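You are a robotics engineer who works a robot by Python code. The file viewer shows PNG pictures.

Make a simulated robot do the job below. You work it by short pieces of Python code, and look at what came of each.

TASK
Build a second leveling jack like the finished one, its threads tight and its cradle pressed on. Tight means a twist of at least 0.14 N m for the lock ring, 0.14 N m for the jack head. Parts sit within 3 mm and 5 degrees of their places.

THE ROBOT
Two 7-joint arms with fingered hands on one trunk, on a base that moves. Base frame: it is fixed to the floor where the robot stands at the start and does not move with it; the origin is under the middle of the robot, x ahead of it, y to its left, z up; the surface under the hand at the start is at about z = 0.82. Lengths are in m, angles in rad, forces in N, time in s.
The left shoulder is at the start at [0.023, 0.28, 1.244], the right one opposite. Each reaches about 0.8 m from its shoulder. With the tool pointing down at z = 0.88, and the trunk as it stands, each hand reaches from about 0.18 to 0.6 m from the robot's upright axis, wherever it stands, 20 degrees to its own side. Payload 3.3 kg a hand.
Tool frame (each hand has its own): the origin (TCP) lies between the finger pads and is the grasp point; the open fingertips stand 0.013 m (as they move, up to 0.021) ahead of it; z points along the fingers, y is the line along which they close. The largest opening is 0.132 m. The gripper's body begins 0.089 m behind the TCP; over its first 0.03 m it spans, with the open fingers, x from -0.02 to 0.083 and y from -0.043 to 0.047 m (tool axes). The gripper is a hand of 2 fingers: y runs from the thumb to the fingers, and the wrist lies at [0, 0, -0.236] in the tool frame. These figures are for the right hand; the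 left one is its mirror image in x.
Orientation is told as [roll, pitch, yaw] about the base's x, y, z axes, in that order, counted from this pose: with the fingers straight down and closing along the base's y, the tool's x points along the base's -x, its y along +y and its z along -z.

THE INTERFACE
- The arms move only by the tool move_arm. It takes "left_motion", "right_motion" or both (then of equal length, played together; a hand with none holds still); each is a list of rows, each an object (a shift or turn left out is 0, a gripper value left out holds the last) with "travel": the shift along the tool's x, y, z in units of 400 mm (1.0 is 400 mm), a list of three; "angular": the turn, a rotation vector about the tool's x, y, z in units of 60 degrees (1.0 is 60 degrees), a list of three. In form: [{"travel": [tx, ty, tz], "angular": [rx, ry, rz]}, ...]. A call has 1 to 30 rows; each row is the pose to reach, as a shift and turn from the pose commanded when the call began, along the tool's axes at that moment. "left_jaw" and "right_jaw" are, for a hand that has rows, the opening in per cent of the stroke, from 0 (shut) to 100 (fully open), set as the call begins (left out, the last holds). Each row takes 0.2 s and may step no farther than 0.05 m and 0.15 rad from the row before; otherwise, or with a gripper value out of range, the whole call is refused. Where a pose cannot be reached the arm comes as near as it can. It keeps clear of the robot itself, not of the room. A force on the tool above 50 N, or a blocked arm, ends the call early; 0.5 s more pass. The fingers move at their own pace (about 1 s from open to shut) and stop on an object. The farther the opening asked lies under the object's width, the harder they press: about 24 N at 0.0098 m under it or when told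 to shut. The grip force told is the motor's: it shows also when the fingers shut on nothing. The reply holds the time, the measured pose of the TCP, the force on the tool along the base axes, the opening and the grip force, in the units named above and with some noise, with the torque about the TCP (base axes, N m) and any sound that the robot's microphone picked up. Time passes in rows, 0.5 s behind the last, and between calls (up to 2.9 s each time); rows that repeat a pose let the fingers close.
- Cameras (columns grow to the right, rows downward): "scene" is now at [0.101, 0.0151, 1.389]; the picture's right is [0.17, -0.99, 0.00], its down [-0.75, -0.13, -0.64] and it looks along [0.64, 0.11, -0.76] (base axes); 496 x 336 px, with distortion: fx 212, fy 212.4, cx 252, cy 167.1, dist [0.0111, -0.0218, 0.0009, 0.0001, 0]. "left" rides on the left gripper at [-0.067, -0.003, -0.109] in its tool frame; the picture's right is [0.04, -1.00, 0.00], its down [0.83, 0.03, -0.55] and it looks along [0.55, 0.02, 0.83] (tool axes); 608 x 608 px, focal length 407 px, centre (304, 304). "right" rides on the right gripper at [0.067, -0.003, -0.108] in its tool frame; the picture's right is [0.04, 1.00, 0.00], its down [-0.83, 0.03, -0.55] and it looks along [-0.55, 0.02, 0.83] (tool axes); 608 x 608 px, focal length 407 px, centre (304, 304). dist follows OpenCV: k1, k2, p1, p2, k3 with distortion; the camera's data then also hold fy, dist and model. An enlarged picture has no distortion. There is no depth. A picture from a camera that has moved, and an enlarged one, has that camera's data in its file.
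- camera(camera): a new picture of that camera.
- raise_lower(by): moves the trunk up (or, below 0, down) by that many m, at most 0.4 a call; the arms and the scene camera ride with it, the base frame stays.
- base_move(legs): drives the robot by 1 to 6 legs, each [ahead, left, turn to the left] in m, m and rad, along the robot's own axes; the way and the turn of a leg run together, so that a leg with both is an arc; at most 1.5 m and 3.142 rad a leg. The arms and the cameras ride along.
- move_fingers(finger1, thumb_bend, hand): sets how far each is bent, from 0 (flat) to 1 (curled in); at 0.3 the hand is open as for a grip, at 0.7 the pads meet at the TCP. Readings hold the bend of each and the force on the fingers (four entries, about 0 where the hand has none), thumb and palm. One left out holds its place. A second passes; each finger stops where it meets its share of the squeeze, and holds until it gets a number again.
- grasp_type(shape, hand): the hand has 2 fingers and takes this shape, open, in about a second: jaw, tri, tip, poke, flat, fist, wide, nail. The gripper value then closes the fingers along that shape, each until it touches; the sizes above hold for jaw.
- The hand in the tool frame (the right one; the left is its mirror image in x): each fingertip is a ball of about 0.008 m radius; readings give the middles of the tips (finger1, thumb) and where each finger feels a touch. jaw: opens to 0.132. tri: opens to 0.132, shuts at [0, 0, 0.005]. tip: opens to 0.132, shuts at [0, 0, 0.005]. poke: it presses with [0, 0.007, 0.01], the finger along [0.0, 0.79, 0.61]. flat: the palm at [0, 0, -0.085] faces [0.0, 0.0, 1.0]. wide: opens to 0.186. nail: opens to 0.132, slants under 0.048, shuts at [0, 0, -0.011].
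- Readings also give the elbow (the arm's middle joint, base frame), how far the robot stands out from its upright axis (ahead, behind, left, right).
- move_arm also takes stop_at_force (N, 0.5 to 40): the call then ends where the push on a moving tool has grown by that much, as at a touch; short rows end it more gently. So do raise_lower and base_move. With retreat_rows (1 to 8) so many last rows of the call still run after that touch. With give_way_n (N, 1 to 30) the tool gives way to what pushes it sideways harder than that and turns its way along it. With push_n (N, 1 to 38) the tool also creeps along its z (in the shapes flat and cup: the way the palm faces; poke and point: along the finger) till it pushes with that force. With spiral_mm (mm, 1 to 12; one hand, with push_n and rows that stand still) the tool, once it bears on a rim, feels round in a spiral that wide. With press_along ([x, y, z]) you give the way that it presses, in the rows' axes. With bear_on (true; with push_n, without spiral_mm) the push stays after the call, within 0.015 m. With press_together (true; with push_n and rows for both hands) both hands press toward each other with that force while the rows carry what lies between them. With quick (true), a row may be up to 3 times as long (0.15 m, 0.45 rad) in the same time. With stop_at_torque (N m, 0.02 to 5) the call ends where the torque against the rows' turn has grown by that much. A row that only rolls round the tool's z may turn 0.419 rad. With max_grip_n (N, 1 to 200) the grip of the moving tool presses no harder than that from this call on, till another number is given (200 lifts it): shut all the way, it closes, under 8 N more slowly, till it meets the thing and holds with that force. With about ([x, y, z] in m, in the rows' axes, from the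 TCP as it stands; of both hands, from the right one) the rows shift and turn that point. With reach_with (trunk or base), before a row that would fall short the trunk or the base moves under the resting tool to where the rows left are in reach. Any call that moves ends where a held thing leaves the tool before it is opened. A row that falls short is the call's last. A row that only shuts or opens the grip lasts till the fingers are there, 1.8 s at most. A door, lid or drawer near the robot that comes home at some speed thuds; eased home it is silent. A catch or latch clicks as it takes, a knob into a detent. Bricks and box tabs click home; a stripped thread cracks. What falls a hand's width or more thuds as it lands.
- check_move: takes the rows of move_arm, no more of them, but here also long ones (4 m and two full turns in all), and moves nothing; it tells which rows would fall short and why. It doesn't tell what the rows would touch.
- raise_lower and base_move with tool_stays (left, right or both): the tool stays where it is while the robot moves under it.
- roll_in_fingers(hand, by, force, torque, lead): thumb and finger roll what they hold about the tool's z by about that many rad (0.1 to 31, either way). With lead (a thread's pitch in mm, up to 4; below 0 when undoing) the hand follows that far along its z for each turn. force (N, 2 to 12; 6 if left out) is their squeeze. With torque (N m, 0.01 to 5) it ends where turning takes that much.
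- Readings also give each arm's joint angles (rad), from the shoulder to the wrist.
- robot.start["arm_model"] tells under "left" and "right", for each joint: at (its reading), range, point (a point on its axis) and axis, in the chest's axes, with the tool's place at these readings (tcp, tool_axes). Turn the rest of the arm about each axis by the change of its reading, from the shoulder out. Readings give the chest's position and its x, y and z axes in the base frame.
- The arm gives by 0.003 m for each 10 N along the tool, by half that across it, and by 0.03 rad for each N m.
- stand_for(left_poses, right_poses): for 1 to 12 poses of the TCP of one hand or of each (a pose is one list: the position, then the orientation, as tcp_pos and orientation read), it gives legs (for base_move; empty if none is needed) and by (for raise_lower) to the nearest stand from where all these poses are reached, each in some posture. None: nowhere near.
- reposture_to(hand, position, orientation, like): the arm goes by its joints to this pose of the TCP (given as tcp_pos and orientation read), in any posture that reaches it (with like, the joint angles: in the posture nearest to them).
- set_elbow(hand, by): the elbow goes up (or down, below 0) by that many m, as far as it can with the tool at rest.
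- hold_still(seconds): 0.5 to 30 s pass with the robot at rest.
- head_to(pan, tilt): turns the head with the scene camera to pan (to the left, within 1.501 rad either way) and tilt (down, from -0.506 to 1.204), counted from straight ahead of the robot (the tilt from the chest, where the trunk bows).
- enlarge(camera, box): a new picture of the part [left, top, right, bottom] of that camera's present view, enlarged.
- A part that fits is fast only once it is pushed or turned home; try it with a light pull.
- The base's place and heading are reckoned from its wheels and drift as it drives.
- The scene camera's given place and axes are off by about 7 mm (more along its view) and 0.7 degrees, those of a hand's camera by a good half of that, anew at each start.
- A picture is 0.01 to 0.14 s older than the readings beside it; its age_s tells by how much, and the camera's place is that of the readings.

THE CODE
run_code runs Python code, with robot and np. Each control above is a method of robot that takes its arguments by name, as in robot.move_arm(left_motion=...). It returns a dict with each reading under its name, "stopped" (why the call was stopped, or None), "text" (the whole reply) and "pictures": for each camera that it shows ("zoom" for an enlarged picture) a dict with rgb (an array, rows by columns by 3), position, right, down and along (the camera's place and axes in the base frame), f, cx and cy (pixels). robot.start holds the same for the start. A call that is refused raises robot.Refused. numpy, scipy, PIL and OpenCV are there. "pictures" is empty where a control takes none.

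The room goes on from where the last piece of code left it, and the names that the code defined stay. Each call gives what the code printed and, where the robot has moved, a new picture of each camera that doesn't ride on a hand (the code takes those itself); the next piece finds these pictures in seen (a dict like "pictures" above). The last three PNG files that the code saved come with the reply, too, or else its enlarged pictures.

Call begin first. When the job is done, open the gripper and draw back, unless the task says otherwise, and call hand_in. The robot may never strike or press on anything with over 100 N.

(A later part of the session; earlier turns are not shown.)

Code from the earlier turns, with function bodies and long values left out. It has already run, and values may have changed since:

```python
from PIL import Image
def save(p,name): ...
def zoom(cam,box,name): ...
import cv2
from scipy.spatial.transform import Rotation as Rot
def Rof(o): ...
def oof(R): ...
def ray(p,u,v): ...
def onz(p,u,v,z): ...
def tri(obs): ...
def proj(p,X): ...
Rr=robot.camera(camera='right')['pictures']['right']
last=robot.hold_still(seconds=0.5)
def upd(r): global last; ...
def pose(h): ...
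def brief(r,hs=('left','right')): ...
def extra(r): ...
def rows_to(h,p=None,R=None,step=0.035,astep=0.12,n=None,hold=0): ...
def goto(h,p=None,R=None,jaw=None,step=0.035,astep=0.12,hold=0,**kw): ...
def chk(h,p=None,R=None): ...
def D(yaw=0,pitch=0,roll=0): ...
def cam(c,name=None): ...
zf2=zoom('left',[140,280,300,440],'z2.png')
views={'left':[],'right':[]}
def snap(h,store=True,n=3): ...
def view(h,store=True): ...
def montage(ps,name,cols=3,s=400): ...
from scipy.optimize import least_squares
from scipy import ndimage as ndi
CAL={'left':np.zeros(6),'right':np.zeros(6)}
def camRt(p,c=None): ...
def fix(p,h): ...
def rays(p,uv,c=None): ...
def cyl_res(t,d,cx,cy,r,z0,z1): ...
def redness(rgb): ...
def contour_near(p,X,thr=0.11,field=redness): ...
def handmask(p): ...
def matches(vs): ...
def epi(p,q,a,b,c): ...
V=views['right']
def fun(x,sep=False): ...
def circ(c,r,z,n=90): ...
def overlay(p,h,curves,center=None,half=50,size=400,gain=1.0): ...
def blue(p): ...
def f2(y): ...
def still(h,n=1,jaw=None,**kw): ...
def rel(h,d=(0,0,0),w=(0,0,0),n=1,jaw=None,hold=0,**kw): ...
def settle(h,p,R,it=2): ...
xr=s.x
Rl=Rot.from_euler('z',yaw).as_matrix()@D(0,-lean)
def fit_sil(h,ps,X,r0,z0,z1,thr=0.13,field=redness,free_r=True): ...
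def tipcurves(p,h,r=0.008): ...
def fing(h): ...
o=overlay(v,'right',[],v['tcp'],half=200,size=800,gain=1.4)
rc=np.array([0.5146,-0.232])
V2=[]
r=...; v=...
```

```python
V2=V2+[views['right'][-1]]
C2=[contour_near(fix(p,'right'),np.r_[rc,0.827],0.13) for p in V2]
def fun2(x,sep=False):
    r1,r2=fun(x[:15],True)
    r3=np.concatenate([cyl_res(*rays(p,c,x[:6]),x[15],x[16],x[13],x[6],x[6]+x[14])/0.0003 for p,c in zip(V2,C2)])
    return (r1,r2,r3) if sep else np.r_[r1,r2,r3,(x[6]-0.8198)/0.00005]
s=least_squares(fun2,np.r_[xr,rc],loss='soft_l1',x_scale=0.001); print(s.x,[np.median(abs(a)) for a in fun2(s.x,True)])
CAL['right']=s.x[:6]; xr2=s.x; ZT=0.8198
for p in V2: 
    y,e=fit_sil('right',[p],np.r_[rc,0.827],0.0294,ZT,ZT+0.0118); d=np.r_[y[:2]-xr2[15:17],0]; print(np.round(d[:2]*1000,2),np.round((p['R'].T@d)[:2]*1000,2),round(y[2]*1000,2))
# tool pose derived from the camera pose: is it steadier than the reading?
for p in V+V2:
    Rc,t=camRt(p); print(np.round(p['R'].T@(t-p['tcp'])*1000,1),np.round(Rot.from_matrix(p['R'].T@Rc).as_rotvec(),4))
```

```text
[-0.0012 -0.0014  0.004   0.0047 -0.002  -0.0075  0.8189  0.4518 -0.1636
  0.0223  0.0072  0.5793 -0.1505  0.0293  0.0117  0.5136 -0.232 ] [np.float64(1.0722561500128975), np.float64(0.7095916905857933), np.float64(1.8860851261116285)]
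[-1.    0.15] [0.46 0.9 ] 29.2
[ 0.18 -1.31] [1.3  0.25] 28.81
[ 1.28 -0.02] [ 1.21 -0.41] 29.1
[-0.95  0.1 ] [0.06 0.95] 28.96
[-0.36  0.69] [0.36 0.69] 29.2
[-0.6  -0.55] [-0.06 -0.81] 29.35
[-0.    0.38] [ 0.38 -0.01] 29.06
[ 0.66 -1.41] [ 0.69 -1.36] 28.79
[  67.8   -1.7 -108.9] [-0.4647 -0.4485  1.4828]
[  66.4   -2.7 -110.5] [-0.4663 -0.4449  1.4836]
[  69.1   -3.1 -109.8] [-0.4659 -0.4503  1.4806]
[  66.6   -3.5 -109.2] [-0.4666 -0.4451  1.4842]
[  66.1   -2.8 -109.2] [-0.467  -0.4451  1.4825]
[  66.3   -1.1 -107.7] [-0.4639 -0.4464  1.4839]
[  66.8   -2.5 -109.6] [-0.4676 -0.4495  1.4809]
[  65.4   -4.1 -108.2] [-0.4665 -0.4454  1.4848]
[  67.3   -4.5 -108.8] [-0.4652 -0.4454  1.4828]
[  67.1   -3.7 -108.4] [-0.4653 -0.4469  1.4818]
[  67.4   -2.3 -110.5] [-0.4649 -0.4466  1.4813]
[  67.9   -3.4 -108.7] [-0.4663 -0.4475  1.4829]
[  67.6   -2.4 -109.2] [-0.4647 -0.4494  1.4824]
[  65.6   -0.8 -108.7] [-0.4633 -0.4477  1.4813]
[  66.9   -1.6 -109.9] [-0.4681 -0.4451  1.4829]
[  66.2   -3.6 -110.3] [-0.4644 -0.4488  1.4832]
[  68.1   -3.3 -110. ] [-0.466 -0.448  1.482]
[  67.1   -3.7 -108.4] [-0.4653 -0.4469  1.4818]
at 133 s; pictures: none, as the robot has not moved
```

```python
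allv=V+V2
offs=np.mean([p['R'].T@(camRt(p)[1]-p['tcp']) for p in allv],0); Roff=Rot.from_matrix([p['R'].T@camRt(p)[0] for p in allv]).mean().as_matrix(); print(offs)
def blend(p,a,b):
    q=dict(p); Rc,t=camRt(p); t2=p['tcp']+p['R']@offs; R2_=p['R']@Roff
    q['position']=t+a*(t2-t); Rn=Rc@Rot.from_rotvec(b*Rot.from_matrix(Rc.T@R2_).as_rotvec()).as_matrix(); q['right'],q['down'],q['along']=Rn.T; return q
Vo,V2o=V,V2
for a,b in [(0,0),(1,1),(1,0),(0,1),(0.5,0.5)]:
    V=[blend(p,a,b) for p in Vo]; V2=[blend(p,a,b) for p in V2o]
    s=least_squares(fun2,xr2,loss='soft_l1',x_scale=0.001); print(a,b,s.cost,s.x[:7],[round(np.median(abs(a_)),2) for a_ in fun2(s.x,True)])
V,V2=Vo,V2o
```

```text
[ 0.067  -0.0028 -0.1092]
0 0 3693.636790794589 [-0.0012 -0.0014  0.004   0.0047 -0.002  -0.0075  0.8189] [np.float64(1.07), np.float64(0.71), np.float64(1.89)]
1 1 4672.76497861323 [-0.0009 -0.0007  0.0012  0.0072 -0.0027 -0.0061  0.8185] [np.float64(1.3), np.float64(1.35), np.float64(1.58)]
1 0 3742.191813919008 [-0.0011 -0.0005  0.0014  0.0087 -0.0015 -0.0084  0.8185] [np.float64(1.31), np.float64(0.53), np.float64(1.66)]
0 1 5549.432701249803 [-0.0011 -0.0017  0.0043  0.0027 -0.0034 -0.0045  0.8192] [np.float64(1.08), np.float64(1.98), np.float64(1.69)]
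0.5 0.5 3649.7837501252734 [-0.0011 -0.0012  0.0027  0.006  -0.0022 -0.0067  0.8186] [np.float64(1.02), np.float64(1.04), np.float64(1.24)]
at 133 s; pictures: none, as the robot has not moved
```

```python
def L(yaw,lean): return Rot.from_euler('z',yaw).as_matrix()@D(0,-lean)
r=goto('right',[0.47,-0.20,0.92],D(-0.3))
r=goto('right',[0.44,-0.06,0.90],L(0.45,0.4),jaw=80)
r=goto('right',[0.47,0.0,0.86],L(0.45,0.6)); brief(r,['right'])
F1=view('right',False); save(F1,'right.png')
u=proj(fix(F1,'right'),[0.612,0.07,0.865])[0]; print(u)
zF1=zoom('right',[int(u[0]-125),int(u[1]-125),int(u[0]+125),int(u[1]+125)],'z1.png')
```

```text
t 139.5 stopped: None
  right p [0.47, 0.0011, 0.8605] o [-0.004, -0.603, 0.451] F [-0.1, -0.2, -0.1] M [0.02, -0.01, 0.0] w 0.1032 g 0.1
[300.1783 397.1313]
at 140 s; pictures: scene, right.png, z1.png
```

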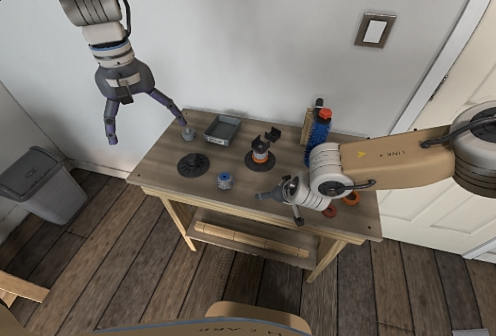

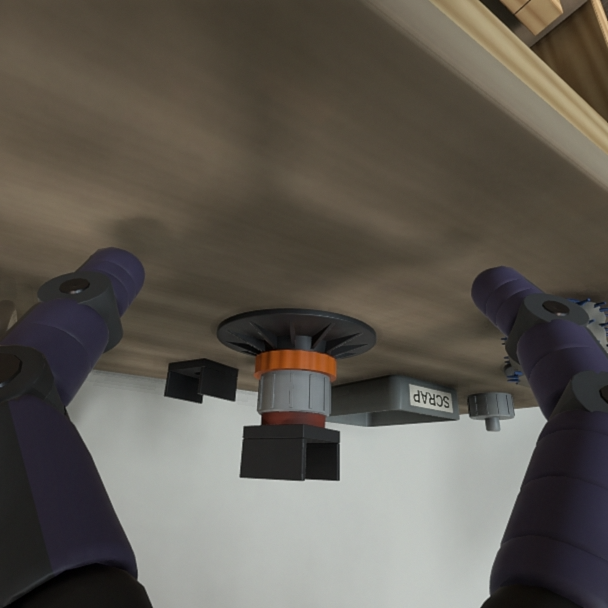

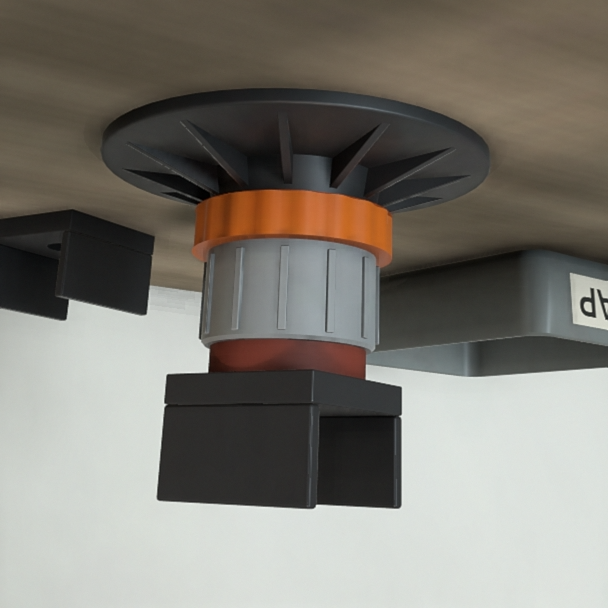

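```python
def hit_cyl(p,h,u,v,c,r):
    t,d=rays(p,[[u-0.5,v-0.5]],CAL[h]); d=d[0]; a=t[:2]-c; A=d[:2]@d[:2]; B=2*a@d[:2]; C=a@a-r*r
    s=(-B-np.sqrt(max(B*B-4*A*C,0)))/(2*A); return t+s*d
def fitcirc(p,h,uv,z,r=None):
    t,d=rays(p,np.array(uv,float)-0.5,CAL[h]); P=t+d*((z-t[2])/d[:,2])[:,None]
    s=least_squares(lambda y:(np.linalg.norm(P[:,:2]-y[:2],axis=1)-(y[2] if r is None else r))*1000,np.r_[P[:,:2].mean(0),0.03]); return s.x,np.abs(s.fun).max()
def tang(p,h,uvl,uvr,r):
    t,d=rays(p,np.array([uvl,uvr],float)-0.5,CAL[h]); a=np.arctan2(d[:,1],d[:,0]); half=abs(a[0]-a[1])/2; m=a.mean()
    D_=r/np.sin(half); return t[:2]+D_*np.array([np.cos(m),np.sin(m)]),D_,half
c,D_,half=tang(zF1,'right',(194,245),(393,255),0.0291); print(c,D_)
fc=np.array([0.612,0.070])
print('tri',tri([(fix(zf2,'left'),255,426),(fix(Rr,'right'),449,350)]))
for n,(l,r_) in dict(flange=((102,150),(490,158)),head=((201,335),(380,340)),washer=((210,360),(366,365))).items():
    _,_,hf=tang(zF1,'right',l,r_,0.03); print(n,'r',D_*np.sin(hf))
for n,(u,v,r_) in dict(flange_bot=(296,88,0.06),flange_top=(296,100,0.06),ring_bot=(295,190,0.029),ring_top=(294,234,0.029),head_top=(290,337,0.025),washer_top=(290,371,0.022)).items(): print(n,hit_cyl(zF1,'right',u,v,c,r_))
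o=overlay(zF1,'right',[circ(c,0.06,0.82),circ(c,0.06,0.824),circ(c,0.029,0.84),circ(c,0.029,0.852),circ(c,0.025,0.877),circ(c,0.022,0.884)],size=900); save(o,'m.png')
```

```text
[0.6278 0.0738] 0.28840554539646257
tri (array([0.6114, 0.0686, 0.8976]), [0.0045, 0.0045])
flange r 0.05792740964426101
head r 0.025334926660029174
washer r 0.021900520022594953
flange_bot [0.5744 0.0464 0.8193]
flange_top [0.5744 0.0465 0.8225]
ring_bot [0.6019 0.0608 0.8367]
ring_top [0.6018 0.061  0.8488]
head_top [0.6054 0.0628 0.875 ]
washer_top [0.6079 0.0644 0.8832]
at 140 s; pictures: m.png
```

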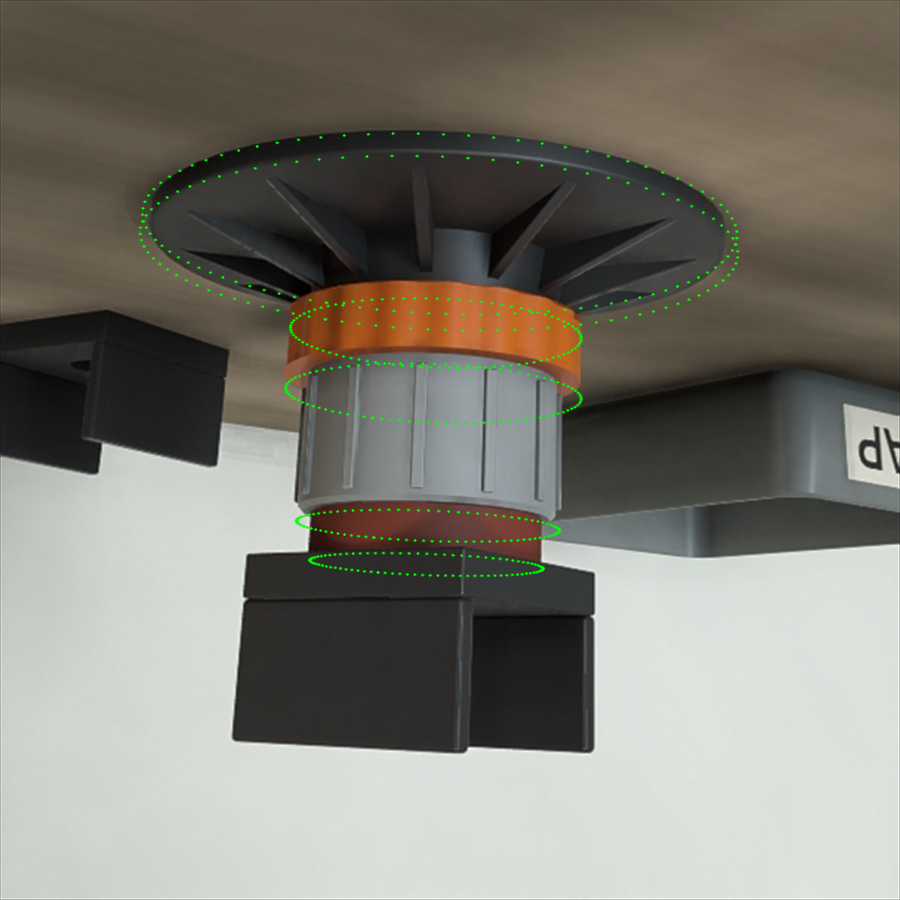

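```python
r=goto('right',[0.44,-0.06,0.91],L(0.45,0.3),jaw=55)
r=goto('right',[0.48,-0.20,0.90],D(0.45))
rc=xr2[15:17]
r=goto('right',np.r_[rc,0.86],D(0.6)); settle('right',np.r_[rc,0.86],D(0.6))
r=rel('right',[0,0,-0.02],n=3)
v=view('right',False); brief(last,['right'])
y,e=fit_sil('right',[v],np.r_[rc,0.827],0.0294,0.819,0.8308); print(y,e, v['R'].T@(np.r_[y[:2],0.83]-v['tcp']))
o=overlay(v,'right',tipcurves(v,'right'),v['tcp'],half=200,size=800,gain=1.4); save(o,'m.png')
```

```text
t 147.8 stopped: None
  right p [0.5141, -0.2314, 0.8405] o [-0.002, 0.006, 0.596] F [-0.2, 0.3, 0.0] M [0.01, 0.01, 0.01] w 0.0728 g 0.1
[ 0.5132 -0.2327  0.0292] 0.19842947111414938 [ 0.0014 -0.0005  0.0105]
at 148 s; pictures: scene, m.png
```

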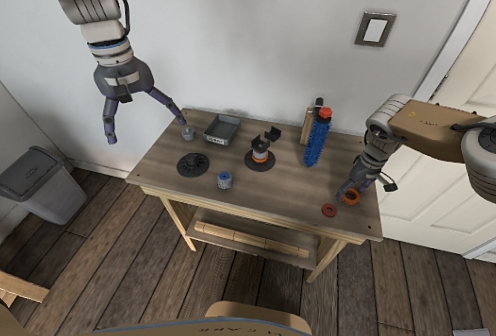

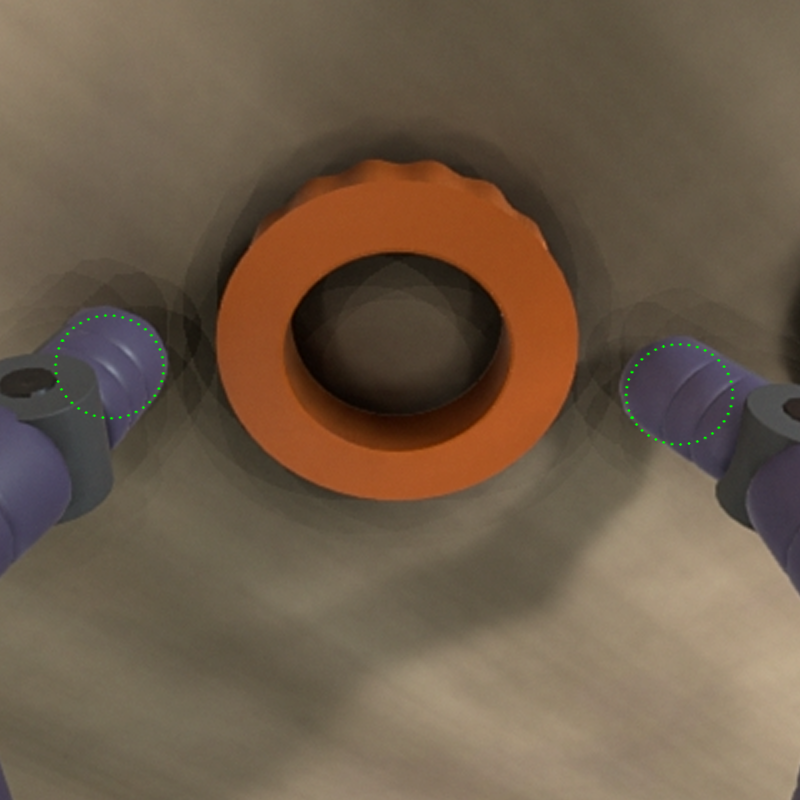

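```python
d=v['R']@np.array([0.0011,-0.0004,0]); 
r=rel('right',[d[0],d[1],-0.002],n=2)
r=rel('right',[0,0,-0.007],n=10,stop_at_force=3); brief(r,['right']); fing('right')
r=upd(robot.hold_still(seconds=1)); brief(r,['right']); fing('right')
r=still('right',5,jaw=0,max_grip_n=10); brief(r,['right']); fing('right')
v=view('right',False); fing('right')
o=overlay(v,'right',tipcurves(v,'right'),v['tcp'],half=200,size=800,gain=1.4); save(o,'m.png')
```

```text
t 151.7 stopped: stopped in row 10 (right hand): the force on the tool changed by as much as was asked; the commanded pose now lies on the row's line, as far along as the tool got
  right p [0.5139, -0.2323, 0.8347] o [0.0, 0.006, 0.596] F [-0.2, -0.9, 1.9] M [0.02, -0.01, 0.0] w 0.0737 g 0.0
   right w 0.0737 g 0.0 tips [[0.0, 0.044, 0.0057], [0.0006, -0.0453, 0.0049]] ff [1.3, 0.1, 0.1, 0.0, 0.0, 0.0] touch [[-0.0036, 0.0459, 0.0145], None] meanF None
t 152.7 stopped: None
  right p [0.514, -0.2324, 0.8342] o [-0.002, 0.006, 0.596] F [-0.1, -0.3, -0.3] M [0.01, -0.03, -0.01] w 0.0727 g 0.0
   right w 0.0727 g 0.0 tips [[0.0002, 0.0443, 0.0058], [0.0006, -0.0453, 0.0049]] ff [0.0, 0.0, 0.1, 0.1, 0.1, 0.0] touch None meanF [0.02, 0.24, 1.16]
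t 154.8 stopped: None
  right p [0.514, -0.2328, 0.8342] o [-0.002, 0.006, 0.596] F [-1.5, 0.0, 0.6] M [0.04, 0.02, 0.0] w 0.0514 g 9.7
   right w 0.0514 g 9.7 tips [[-0.0005, 0.0342, 0.0055], [-0.0002, -0.0329, 0.004]] ff [10.1, 0.1, 0.0, 0.0, 9.2, 0.1] touch [[0.0007, 0.0299, 0.0067], [-0.0002, -0.0265, 0.0039]] meanF [-0.15, 0.24, 0.9]
   right w 0.0514 g 10.1 tips [[-0.0005, 0.0342, 0.0055], [-0.0002, -0.0329, 0.004]] ff [10.1, 0.0, 0.0, 0.0, 9.2, 0.0] touch [[-0.0001, 0.0293, 0.0062], [0.0007, -0.0261, 0.005]] meanF [0.01, -0.5, 0.56]
at 155 s; pictures: scene, m.png
```

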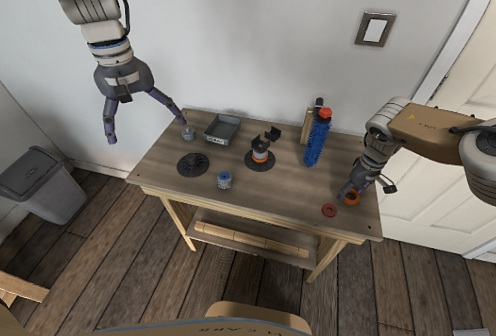

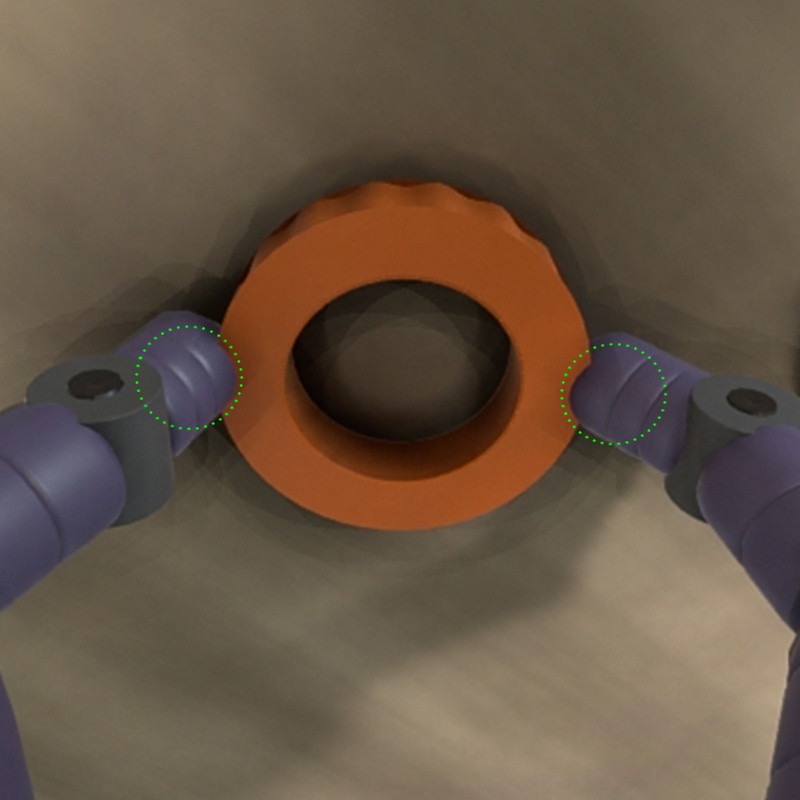

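```python
ring_ref=v
y,e=fit_sil('right',[v],np.r_[rc,0.827],0.0294,0.819,0.8308); print(y,e, v['R'].T@(np.r_[y[:2],0.819]-v['tcp']))
r=rel('right',[0,0,0.012],n=4); fing('right')
r=rel('right',[-0.02,0,0.10],n=8); fing('right')
v=view('right',False); fing('right')
a=(redness(ring_ref['rgb'])>0.13); b=(redness(v['rgb'])>0.13)
im=np.zeros((608,608,3),np.uint8); im[...,0]=a*255; im[...,1]=b*255
Image.fromarray(np.hstack([cv2.resize(im[150:400,180:430],(600,600),interpolation=cv2.INTER_NEAREST),cv2.resize(v['rgb'][150:400,180:430],(600,600),interpolation=cv2.INTER_CUBIC)])).save('m.png')
```

```text
[ 0.5137 -0.2326  0.0294] 0.1398690227158543 [0.     0.0003 0.0152]
   right w 0.0514 g 10.3 tips [[-0.0005, 0.0342, 0.0055], [-0.0002, -0.0329, 0.004]] ff [9.2, 0.0, 0.1, 0.0, 9.2, 0.1] touch [[0.0001, 0.0287, 0.0058], [-0.0004, -0.0273, 0.0037]] meanF None
   right w 0.0514 g 10.2 tips [[-0.0005, 0.0342, 0.0055], [-0.0002, -0.0329, 0.004]] ff [9.3, 0.0, 0.0, 0.0, 9.1, 0.1] touch [[-0.0002, 0.0287, 0.0051], [0.0002, -0.0272, 0.0045]] meanF None
   right w 0.0514 g 10.4 tips [[-0.0005, 0.0342, 0.0055], [-0.0002, -0.0329, 0.004]] ff [9.3, 0.0, 0.0, 0.0, 9.1, 0.1] touch [[0.0, 0.029, 0.0049], [0.0004, -0.0275, 0.004]] meanF [-0.35, -0.06, -0.15]
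at 160 s; pictures: scene, m.png
```

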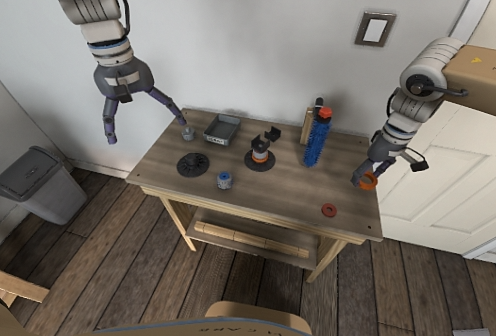

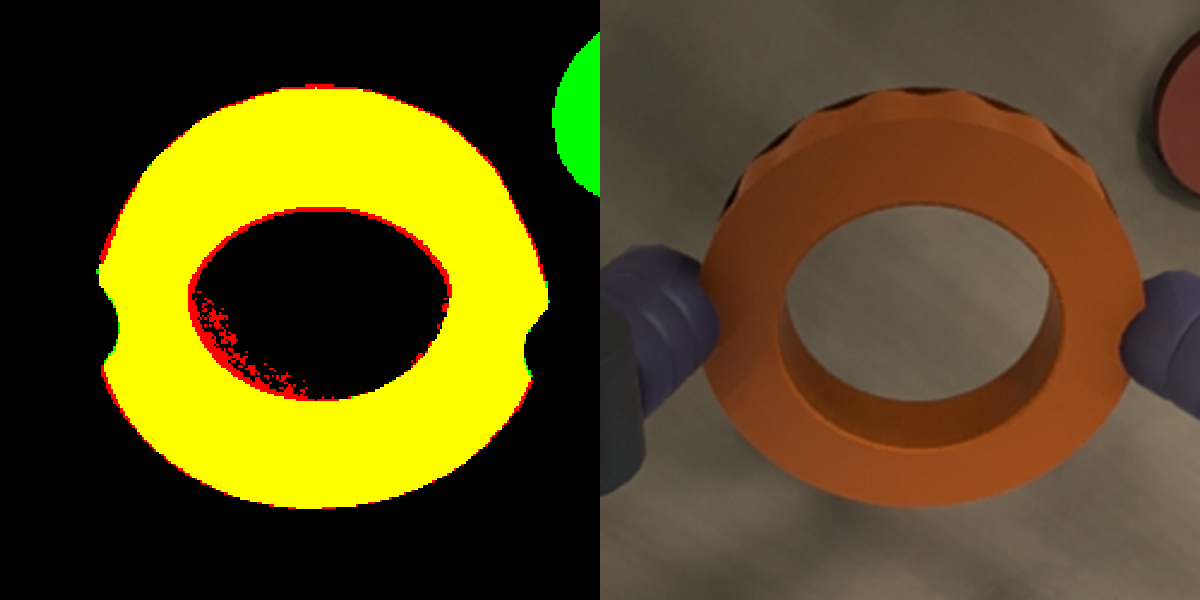

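```python
r=goto('right',[0.38,-0.20,0.98],D(0.3)); fing('right')
upd(robot.head_to(pan=1.2,tilt=1.1))
sc=cam('scene'); Image.fromarray(cv2.resize(sc['rgb'],None,fx=2,fy=2,interpolation=cv2.INTER_CUBIC)).save('m.png'); scL=sc
```

```text
right w 0.0514 g 9.8 tips [[-0.0006, 0.0343, 0.0055], [-0.0002, -0.0329, 0.004]] ff [9.1, 0.0, 0.1, 0.0, 9.1, 0.0] touch [[-0.0002, 0.0289, 0.005], [0.0002, -0.0269, 0.004]] meanF None
at 163 s; pictures: scene, m.png
```

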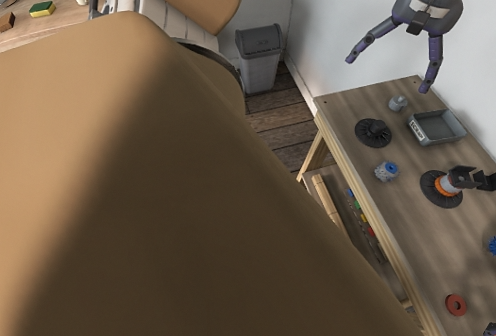

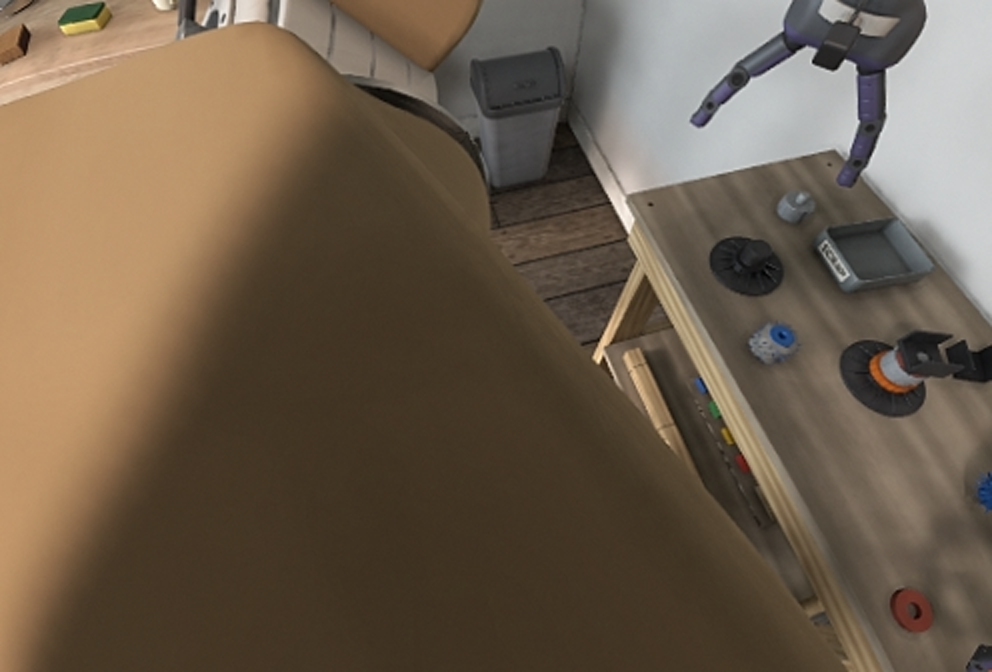

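```python
upd(robot.head_to(pan=0.0,tilt=0.95))
r=goto('left',[0.36,0.36,1.08],D(np.pi+1.57)); brief(r,['left']); print(r['left_joint angles'])
A1=cam('left','left.png')
```

```text
t 167.2 stopped: None
  left p [0.359, 0.3612, 1.08] o [0.002, 0.0, -1.573] F [0.2, 0.5, -0.4] M [0.01, 0.0, 0.01] w 0.1315 g 0.0
[2.464, 0.792, -2.299, 1.925, -1.332, 0.522, 2.546]
at 167 s; pictures: scene, left.png
```

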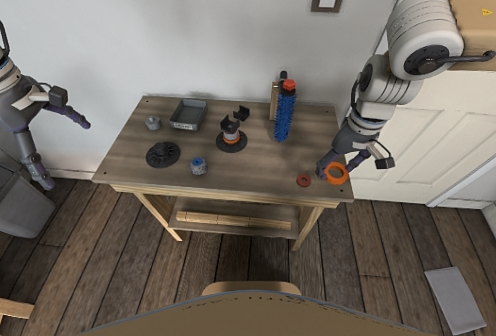

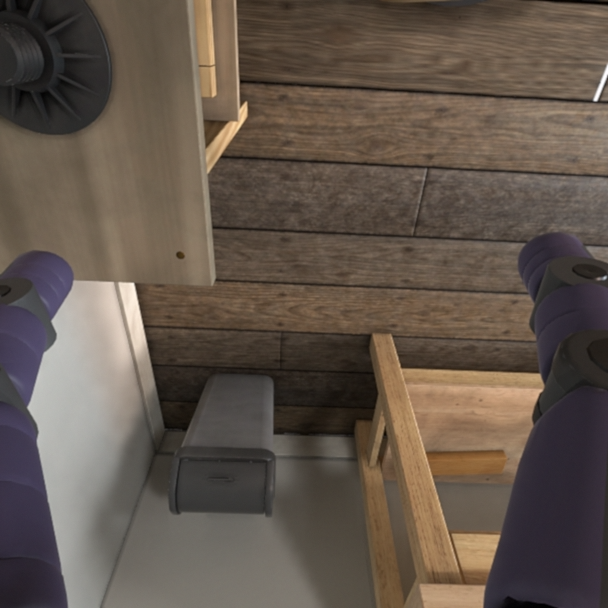

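```python
print('side table foot',onz(A1,382,335,0),'bin',onz(A1,240,375,0),'table leg',onz(A1,243,103,0))
for z in (0.7,0.8,0.9): print(onz(A1,420,587,z))
```

```text
side table foot [0.1111 1.2312 0.    ] bin [0.6608 1.4099 0.    ] table leg [0.5272 0.4391 0.    ]
[0.1001 1.5382 0.7   ]
[0.1528 1.2832 0.8   ]
[0.2056 1.0281 0.9   ]
at 167 s; pictures: none, as the robot has not moved
```

```python
r=goto('left',[0.32,0.36,1.05],D(np.pi))
r=upd(robot.base_move(legs=[[0,0.40,0],[0.10,0,0]])); brief(r); print(r['robot x, y, heading']); fing('right'); extra(r)
```

```text
t 174.3 stopped: None
  left p [0.4257, 0.7645, 1.049] o [-0.002, -0.003, 3.138] F [-0.1, 0.4, -0.1] M [-0.02, 0.04, 0.04] w 0.1315 g 0.0
  right p [0.483, 0.2046, 0.9792] o [0.004, 0.002, 0.3] F [0.8, -1.2, 0.1] M [-0.01, 0.0, -0.02] w 0.0514 g 9.4
[0.1014, 0.407, -0.007]
   right w 0.0514 g 9.4 tips [[-0.0006, 0.0343, 0.0055], [-0.0002, -0.0329, 0.004]] ff [9.1, 0.1, 0.0, 0.1, 9.1, 0.0] touch [[0.0006, 0.0286, 0.005], [0.0, -0.027, 0.0033]] meanF None
   > right_touch: [[0.0006, 0.0286, 0.005], [0.0, -0.027, 0.0033]]
at 174 s; pictures: scene
```

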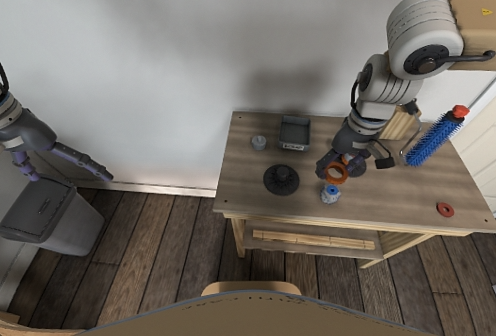

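```python
BV=[]
for p,R in [([0.47,0.30,0.95],D(0.0)),([0.55,0.225,0.95],D(1.57)),([0.55,0.30,0.93],D(2.6))]:
    r=goto('right',p,R); v=view('right',False); BV.append(v); print(r['stopped'],v['tcp'],oof(v['R']),last['right_joint angles'])
montage(BV,'m.png',3,500)
```

```text
None [0.4707 0.2993 0.9495] [0.001 0.002 0.003] [1.836, 0.145, -1.888, 1.724, -1.253, 0.202, 1.567]
None [0.5505 0.2238 0.9516] [-0.     0.002  1.566] [1.965, 0.182, -2.257, 1.47, -0.993, 0.426, -0.283]
None [0.5503 0.3011 0.9297] [-0.003  0.001  2.6  ] [1.89, -0.044, -2.257, 1.302, -0.955, 0.466, -1.215]
at 183 s; pictures: scene, m.png
```

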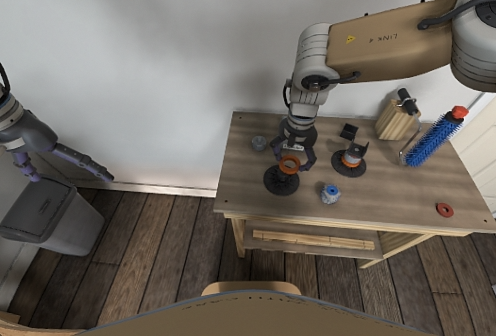

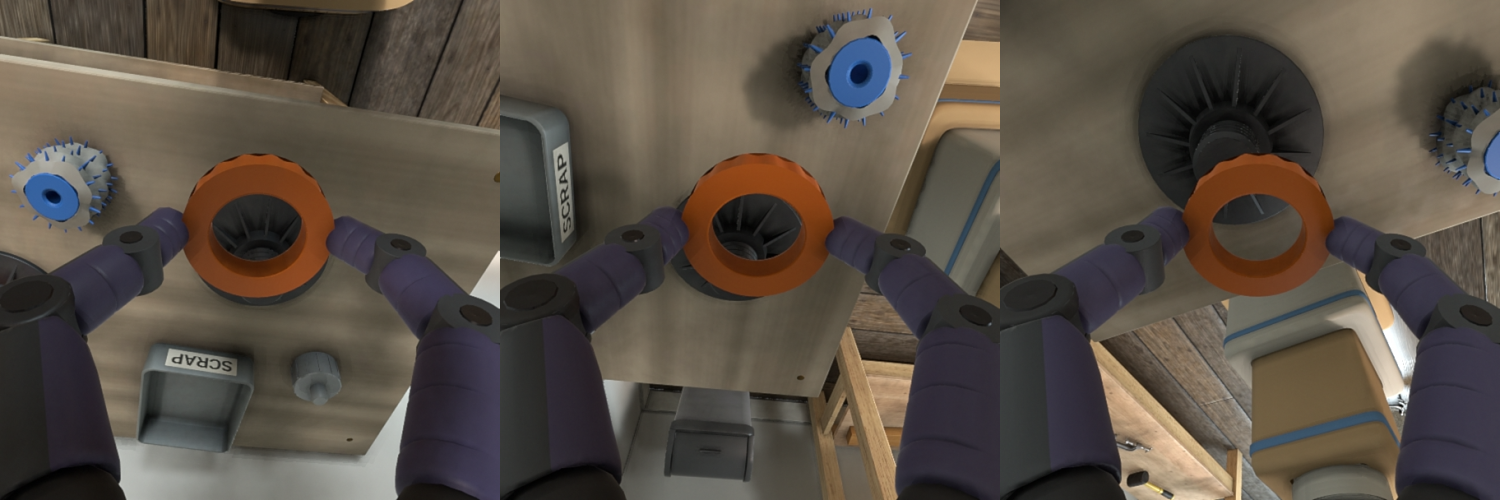

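```python
def edge_pts(p,h,c,r,z0,z1,feat,w=10,n=120,bad=None):
    q=fix(p,h); P=np.vstack([proj(q,circ(c,r,z0,200)),proj(q,circ(c,r,z1,200))]).astype(np.float32)
    H=cv2.convexHull(P)[:,0,:]; H=np.vstack([H,H[:1]]); s=np.r_[0,np.cumsum(np.linalg.norm(np.diff(H,axis=0),axis=1))]
    ss=np.linspace(0,s[-1],n,endpoint=False); pts=np.c_[np.interp(ss,s,H[:,0]),np.interp(ss,s,H[:,1])]-0.5
    tg=np.roll(pts,-1,0)-np.roll(pts,1,0); nr=np.c_[tg[:,1],-tg[:,0]]; nr/=np.linalg.norm(nr,axis=1,keepdims=True)
    nr*=np.sign(((pts-pts.mean(0))*nr).sum(1))[:,None]
    F=cv2.GaussianBlur(feat(p['rgb']),(0,0),0.8); ts=np.arange(-w,w+0.01,0.25); out=[]
    Bm=bad(p['rgb']).astype(float) if bad else None
    for a,b in zip(pts,nr):
        L_=a+ts[:,None]*b
        if L_.min()<2 or L_.max()>p['rgb'].shape[0]-3: continue
        if Bm is not None and ndi.map_coordinates(Bm,L_.T[::-1],order=1).max()>0.3: continue
        f=ndi.map_coordinates(F,L_.T[::-1],order=1); g=np.gradient(ndi.gaussian_filter1d(f,2)); k=np.argmax(g)
        if 2<k<len(ts)-3: out.append(L_[k])
    return np.array(out)
def brown(rgb):
    f=cv2.GaussianBlur(rgb.astype(float),(0,0),0.6); return (f[...,0]-f[...,2])/(f.sum(2)+60)
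def badc(rgb):
    f=cv2.GaussianBlur(rgb.astype(float),(0,0),1.2); return ndi.binary_dilation((redness(f)>0.12)|((f[...,2]-f[...,1])>7),iterations=3)
def fit_base(ps,h,c0,r=None,z=None,w0=22):
    z=ZT if z is None else z
    y=np.r_[c0,0.057]
    for w in (w0,10,5):
        E=[edge_pts(p,h,y[:2],y[2],z,z+0.0035,brown,w,bad=badc) for p in ps]
        s=least_squares(lambda y:np.concatenate([cyl_res(*rays(p,e,CAL[h]),y[0],y[1],y[2] if r is None else r,z,z+0.0035) for p,e in zip(ps,E) if len(e)])*1000,y,loss='cauchy',f_scale=0.4 if w<20 else 1.5); y=s.x
    return y,round(float(np.median(abs(s.fun))),2),len(s.fun)
y,e,n=fit_base([BV[2]],'right',[0.562,0.303]); print(y,e,n)
bc=y[:2]; BV=[BV[2]]
for yaw,z in [(2.6,0.97),(1.3,0.96),(0.0,0.96),(-1.0,0.95)]:
    r=goto('right',np.r_[bc,z],D(yaw)); v=view('right',False); BV.append(v); print(yaw,fit_base([v],'right',bc))
y,e,n=fit_base(BV,'right',bc); print(y,e,n)
montage([overlay(p,'right',[circ(y,y[2],ZT+0.0035),circ(y,0.017,0.868)],np.r_[y[:2],0.84],half=130,size=500,gain=1.6) for p in BV],'m.png',3,500)
```

```text
[0.5629 0.3108 0.0574] 0.14 101
2.6 (array([0.562 , 0.3099, 0.0572]), 0.24, 96)
1.3 (array([0.5618, 0.3094, 0.0572]), 0.21, 99)
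0.0 (array([0.5623, 0.3097, 0.0574]), 0.19, 100)
-1.0 (array([0.5609, 0.3115, 0.0574]), 0.15, 101)
[0.5621 0.3099 0.0574] 0.42 497
at 194 s; pictures: scene, m.png
```

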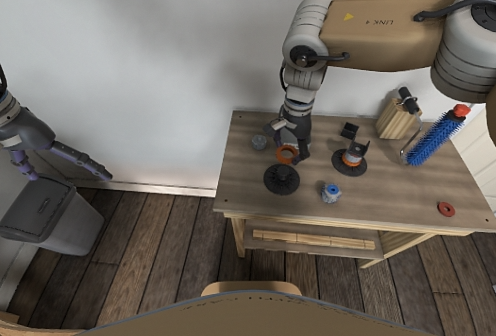

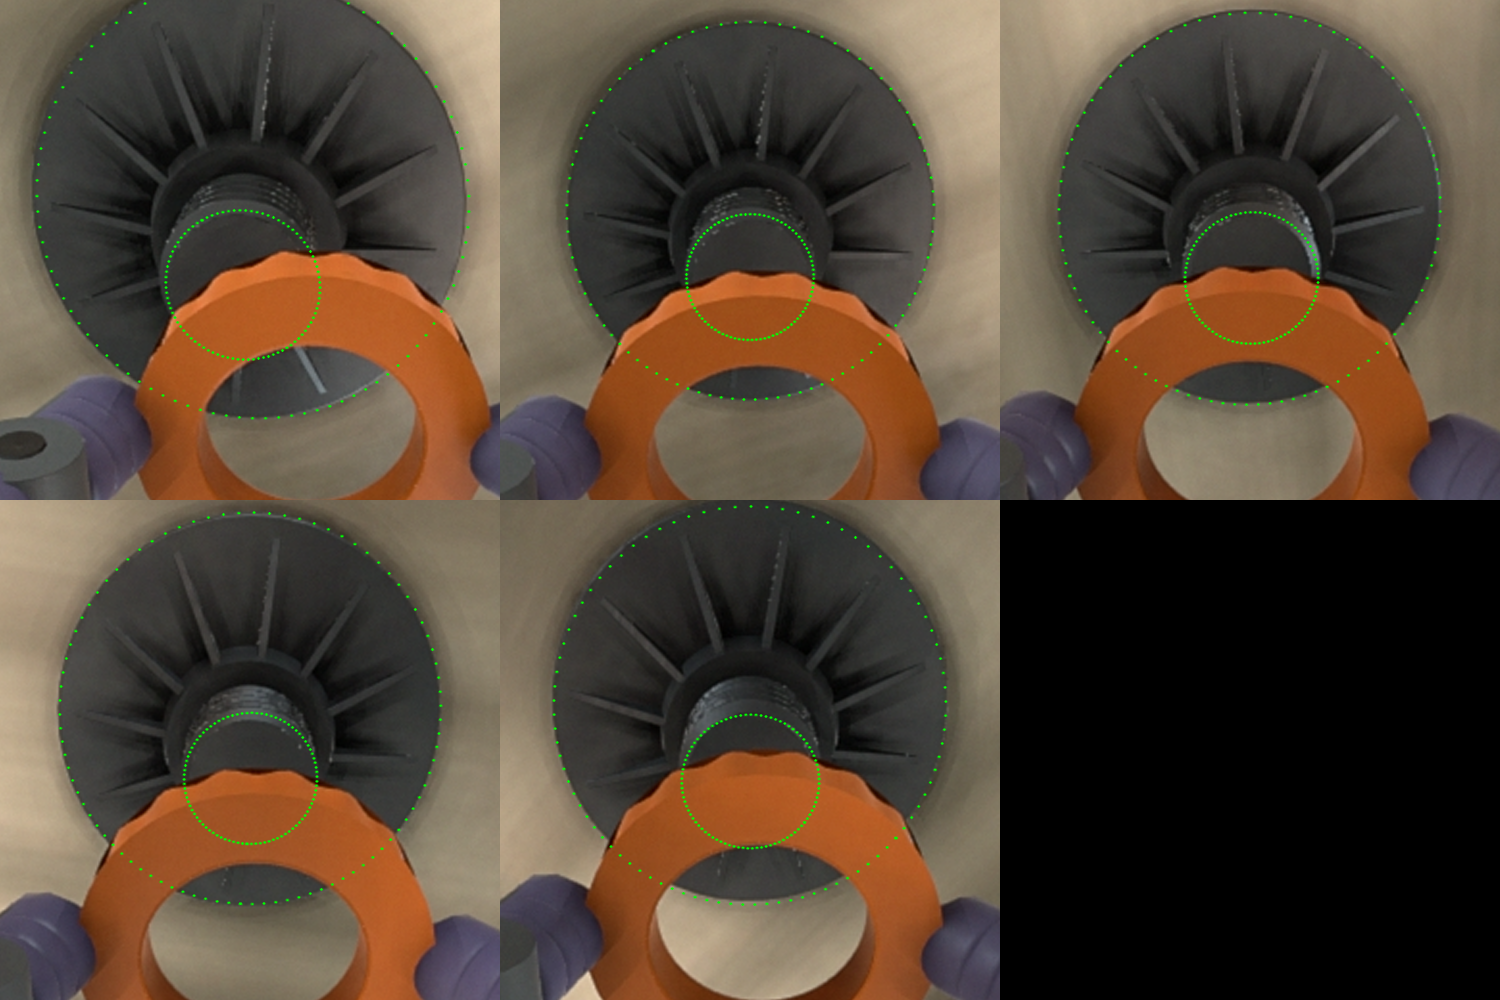

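```python
def LL(yaw,lean): return L(yaw,lean)@Rot.from_euler('z',np.pi).as_matrix()
r=goto('right',[0.53,0.20,0.97],D(0.6))
views['left']=[]
for p,R in [([0.48,0.55,1.0],LL(-0.7,0.1)),([0.55,0.42,0.95],LL(-1.5,0.0)),([0.50,0.42,0.95],LL(-0.3,0.0)),([0.50,0.44,0.90],LL(-1.0,0.35)),([0.54,0.47,0.87],LL(-1.4,0.6))]:
    r=goto('left',p,R); v=view('left'); print(r['stopped'],v['tcp'],oof(v['R']),last['left_joint angles'])
montage(views['left'],'m.png',3,450)
u=proj(v,np.r_[bc,0.85])[0]
zP=zoom('left',[int(u[0]-55),int(u[1]-55),int(u[0]+55),int(u[1]+55)],'z1.png')
```

```text
None [0.4805 0.552  0.9996] [-0.002  0.105  2.44 ] [2.121, 0.307, -2.077, 1.951, -1.012, 0.269, 0.923]
None [0.5433 0.4323 0.9558] [-0.002  0.003  1.723] [1.939, -0.276, -2.253, 1.115, -0.97, 0.625, 0.054]
None [0.4997 0.4199 0.9493] [0.    0.004 2.842] [1.822, -0.199, -1.923, 1.244, -1.26, 0.34, 1.159]
None [0.5006 0.4414 0.9012] [0.008 0.347 2.139] [1.726, 0.166, -2.03, 1.761, -0.824, -0.129, 0.564]
None [0.5408 0.4684 0.8696] [-0.005  0.603  1.74 ] [1.578, 0.412, -2.133, 1.567, -0.415, 0.124, -0.206]
at 212 s; pictures: scene, m.png, z1.png
```

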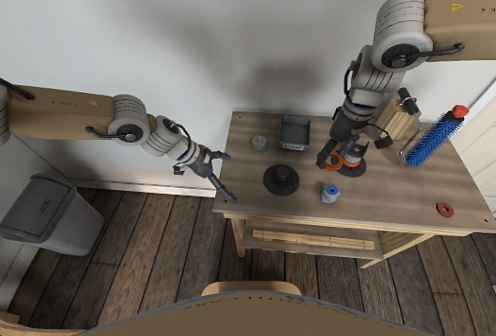

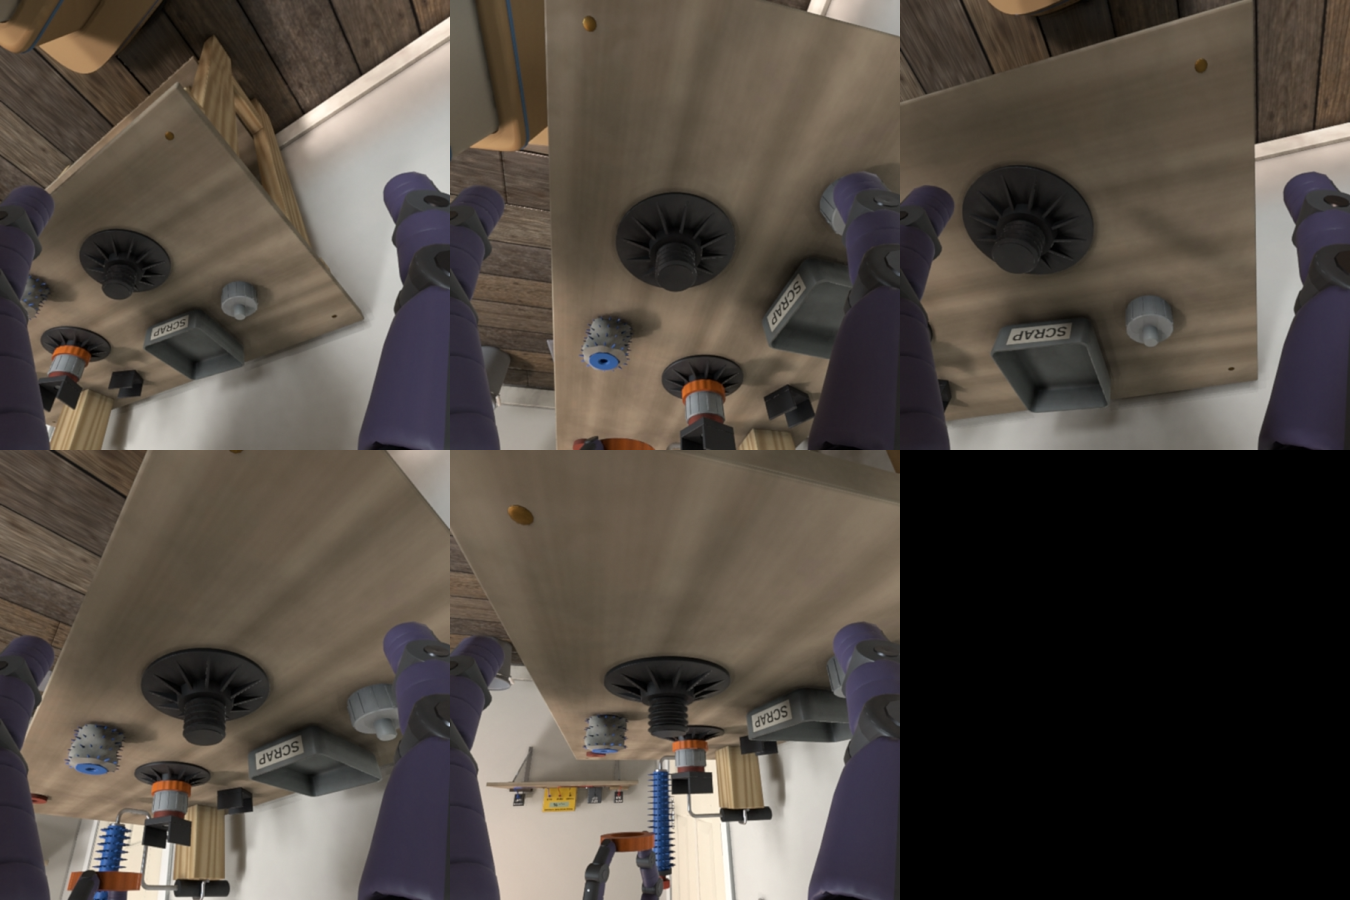

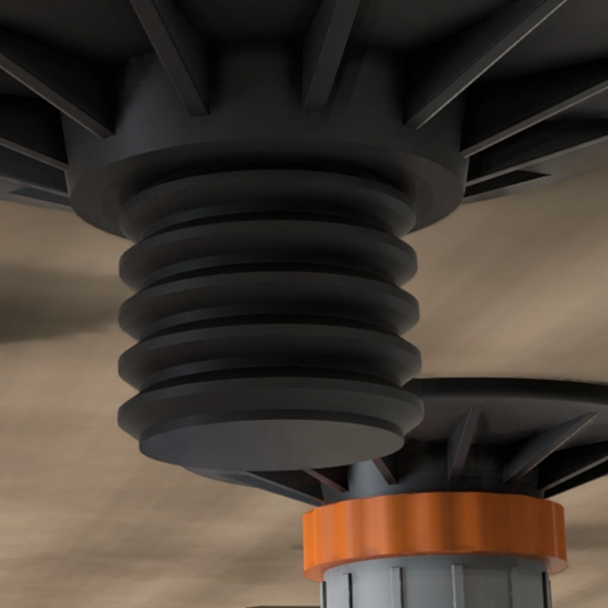

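```python
VL=views['left']; ML=matches(VL); print(sum(len(m[2]) for m in ML))
CAL['left']=np.zeros(6)
for it in range(3):
    E=[]
    for p in VL:
        y,e,n=fit_base([p],'left',bc,z=ZT+(0.006 if it==0 else 0),w0=15)
        E.append(edge_pts(p,'left',y[:2],y[2],ZT+(0.006 if it==0 else 0),ZT+0.0035+(0.006 if it==0 else 0),brown,5,bad=badc))
        print(it,y,e,n)
    def fl(x):
        r1=np.concatenate([cyl_res(*rays(p,e,x[:6]),x[6],x[7],0.0574,ZT,ZT+0.0035)/0.0005 for p,e in zip(VL,E)])
        r2=np.concatenate([epi(VL[i],VL[j],a,b,x[:6])/0.7 for i,j,a,b in ML])
        return np.r_[r1,r2,x[:3]/0.003,x[3:6]/0.005,(x[6:8]-bc)/0.0002]
    s=least_squares(fl,np.r_[CAL['left'],bc],loss='cauchy',x_scale=0.001); CAL['left']=s.x[:6]; print(s.x)
c,D_,half=tang(zP,'left',(118,365),(421,360),0.018); print(c,D_)
Dt=np.linalg.norm(fix(zP,'left')['position'][:2]-bc); print('post r',Dt*np.sin(half), 'top r',Dt*np.sin(tang(zP,'left',(139,447),(404,441),0.018)[2]),'hub r',Dt*np.sin(tang(zP,'left',(68,190),(467,185),0.018)[2]))
def height_at(p,h,u,v,dist):
    t,d=rays(p,[[u-0.5,v-0.5]],CAL[h]); d=d[0]; return t[2]+d[2]/np.linalg.norm(d[:2])*dist
print('crests',[round(height_at(zP,'left',120,v,Dt),4) for v in (222,268,317,366,416)],'top',height_at(zP,'left',139,447,Dt),'hub top',height_at(zP,'left',268,139,Dt-0.024))
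```

```text
330
0 [0.5528 0.3107 0.057 ] 0.58 119
0 [0.5571 0.3181 0.0576] 0.47 120
0 [0.5533 0.3072 0.0585] 0.31 120
0 [0.5517 0.3222 0.056 ] 0.37 120
0 [0.5549 0.332  0.0551] 0.58 120
[ 0.0042  0.0036  0.0134 -0.      0.0019  0.001   0.563   0.3105]
1 [0.5634 0.3092 0.0564] 0.6 119
1 [0.5627 0.3107 0.0568] 0.51 120
1 [0.563  0.3101 0.0577] 0.33 120
1 [0.5629 0.3122 0.0564] 0.54 120
1 [0.5626 0.3085 0.0565] 0.74 119
[ 0.0042  0.0034  0.0134 -0.0005  0.0019  0.0013  0.563   0.3105]
2 [0.5634 0.309  0.0566] 0.58 119
2 [0.5627 0.3107 0.0568] 0.5 120
2 [0.563  0.3101 0.0577] 0.34 120
2 [0.5629 0.3122 0.0564] 0.53 120
2 [0.563  0.3067 0.0581] 0.65 120
[0.0042 0.0036 0.0133 0.0003 0.002  0.0005 0.5631 0.3105]
[0.5631 0.3099] 0.26450559517431904
post r 0.017942425763316797 top r 0.015491415845503696 hub r 0.024294210300705856
crests [np.float64(0.8409), np.float64(0.8467), np.float64(0.8527), np.float64(0.8586), np.float64(0.8645)] top 0.8682086498112969 hub top 0.8385770730862788
at 212 s; pictures: none, as the robot has not moved
```

```python
bc=np.array([0.5621,0.3099])
r=goto('right',np.r_[bc,0.95],D(1.7))
r=goto('right',np.r_[bc,0.905],D(2.9)); settle('right',np.r_[bc,0.905],D(2.9))
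r=rel('right',[0,0,-0.016],n=3,hold=1)
def side(name='z1.png',z=0.868,half=70):
    p=cam('left'); u=proj(fix(p,'left'),np.r_[bc,z])[0]
    q=robot.enlarge(camera='left',box=[int(u[0]-half),int(u[1]-half),int(u[0]+half),int(u[1]+half)])['pictures']['zoom']
    Image.fromarray(np.clip(255*(q['rgb'][::-1,::-1]/255.)**0.75,0,255).astype(np.uint8)).save(name); return q
v=view('right',False); brief(last,['right']); fing('right'); print(last['right_joint angles'])
y,e,n=fit_base([v],'right',bc,w0=10); print(y,e,n,'in tool',v['R'].T@(np.r_[y[:2],0.868]-v['tcp']))
save(overlay(v,'right',[circ(y,0.0155,0.868)],v['tcp'],half=200,size=800,gain=1.6),'m.png')
q=side()
```

```text
t 220.7 stopped: None
  right p [0.562, 0.3076, 0.8894] o [-0.005, 0.002, 2.898] F [-0.7, 0.3, 0.0] M [-0.02, -0.04, -0.02] w 0.0504 g 10.0
   right w 0.0504 g 10.0 tips [[-0.0002, 0.0354, 0.0046], [0.0004, -0.0324, 0.0047]] ff [9.6, 0.0, 0.0, 0.0, 9.7, 0.1] touch [[-0.0005, 0.0298, 0.0046], [-0.0001, -0.0258, 0.0049]] meanF [0.08, 0.08, 0.17]
[1.766, -0.096, -2.243, 1.138, -0.99, 0.431, -1.593]
[0.5627 0.3109 0.0572] 0.11 80 in tool [-0.0001 -0.0033  0.0214]
at 221 s; pictures: scene, m.png, z1.png
```

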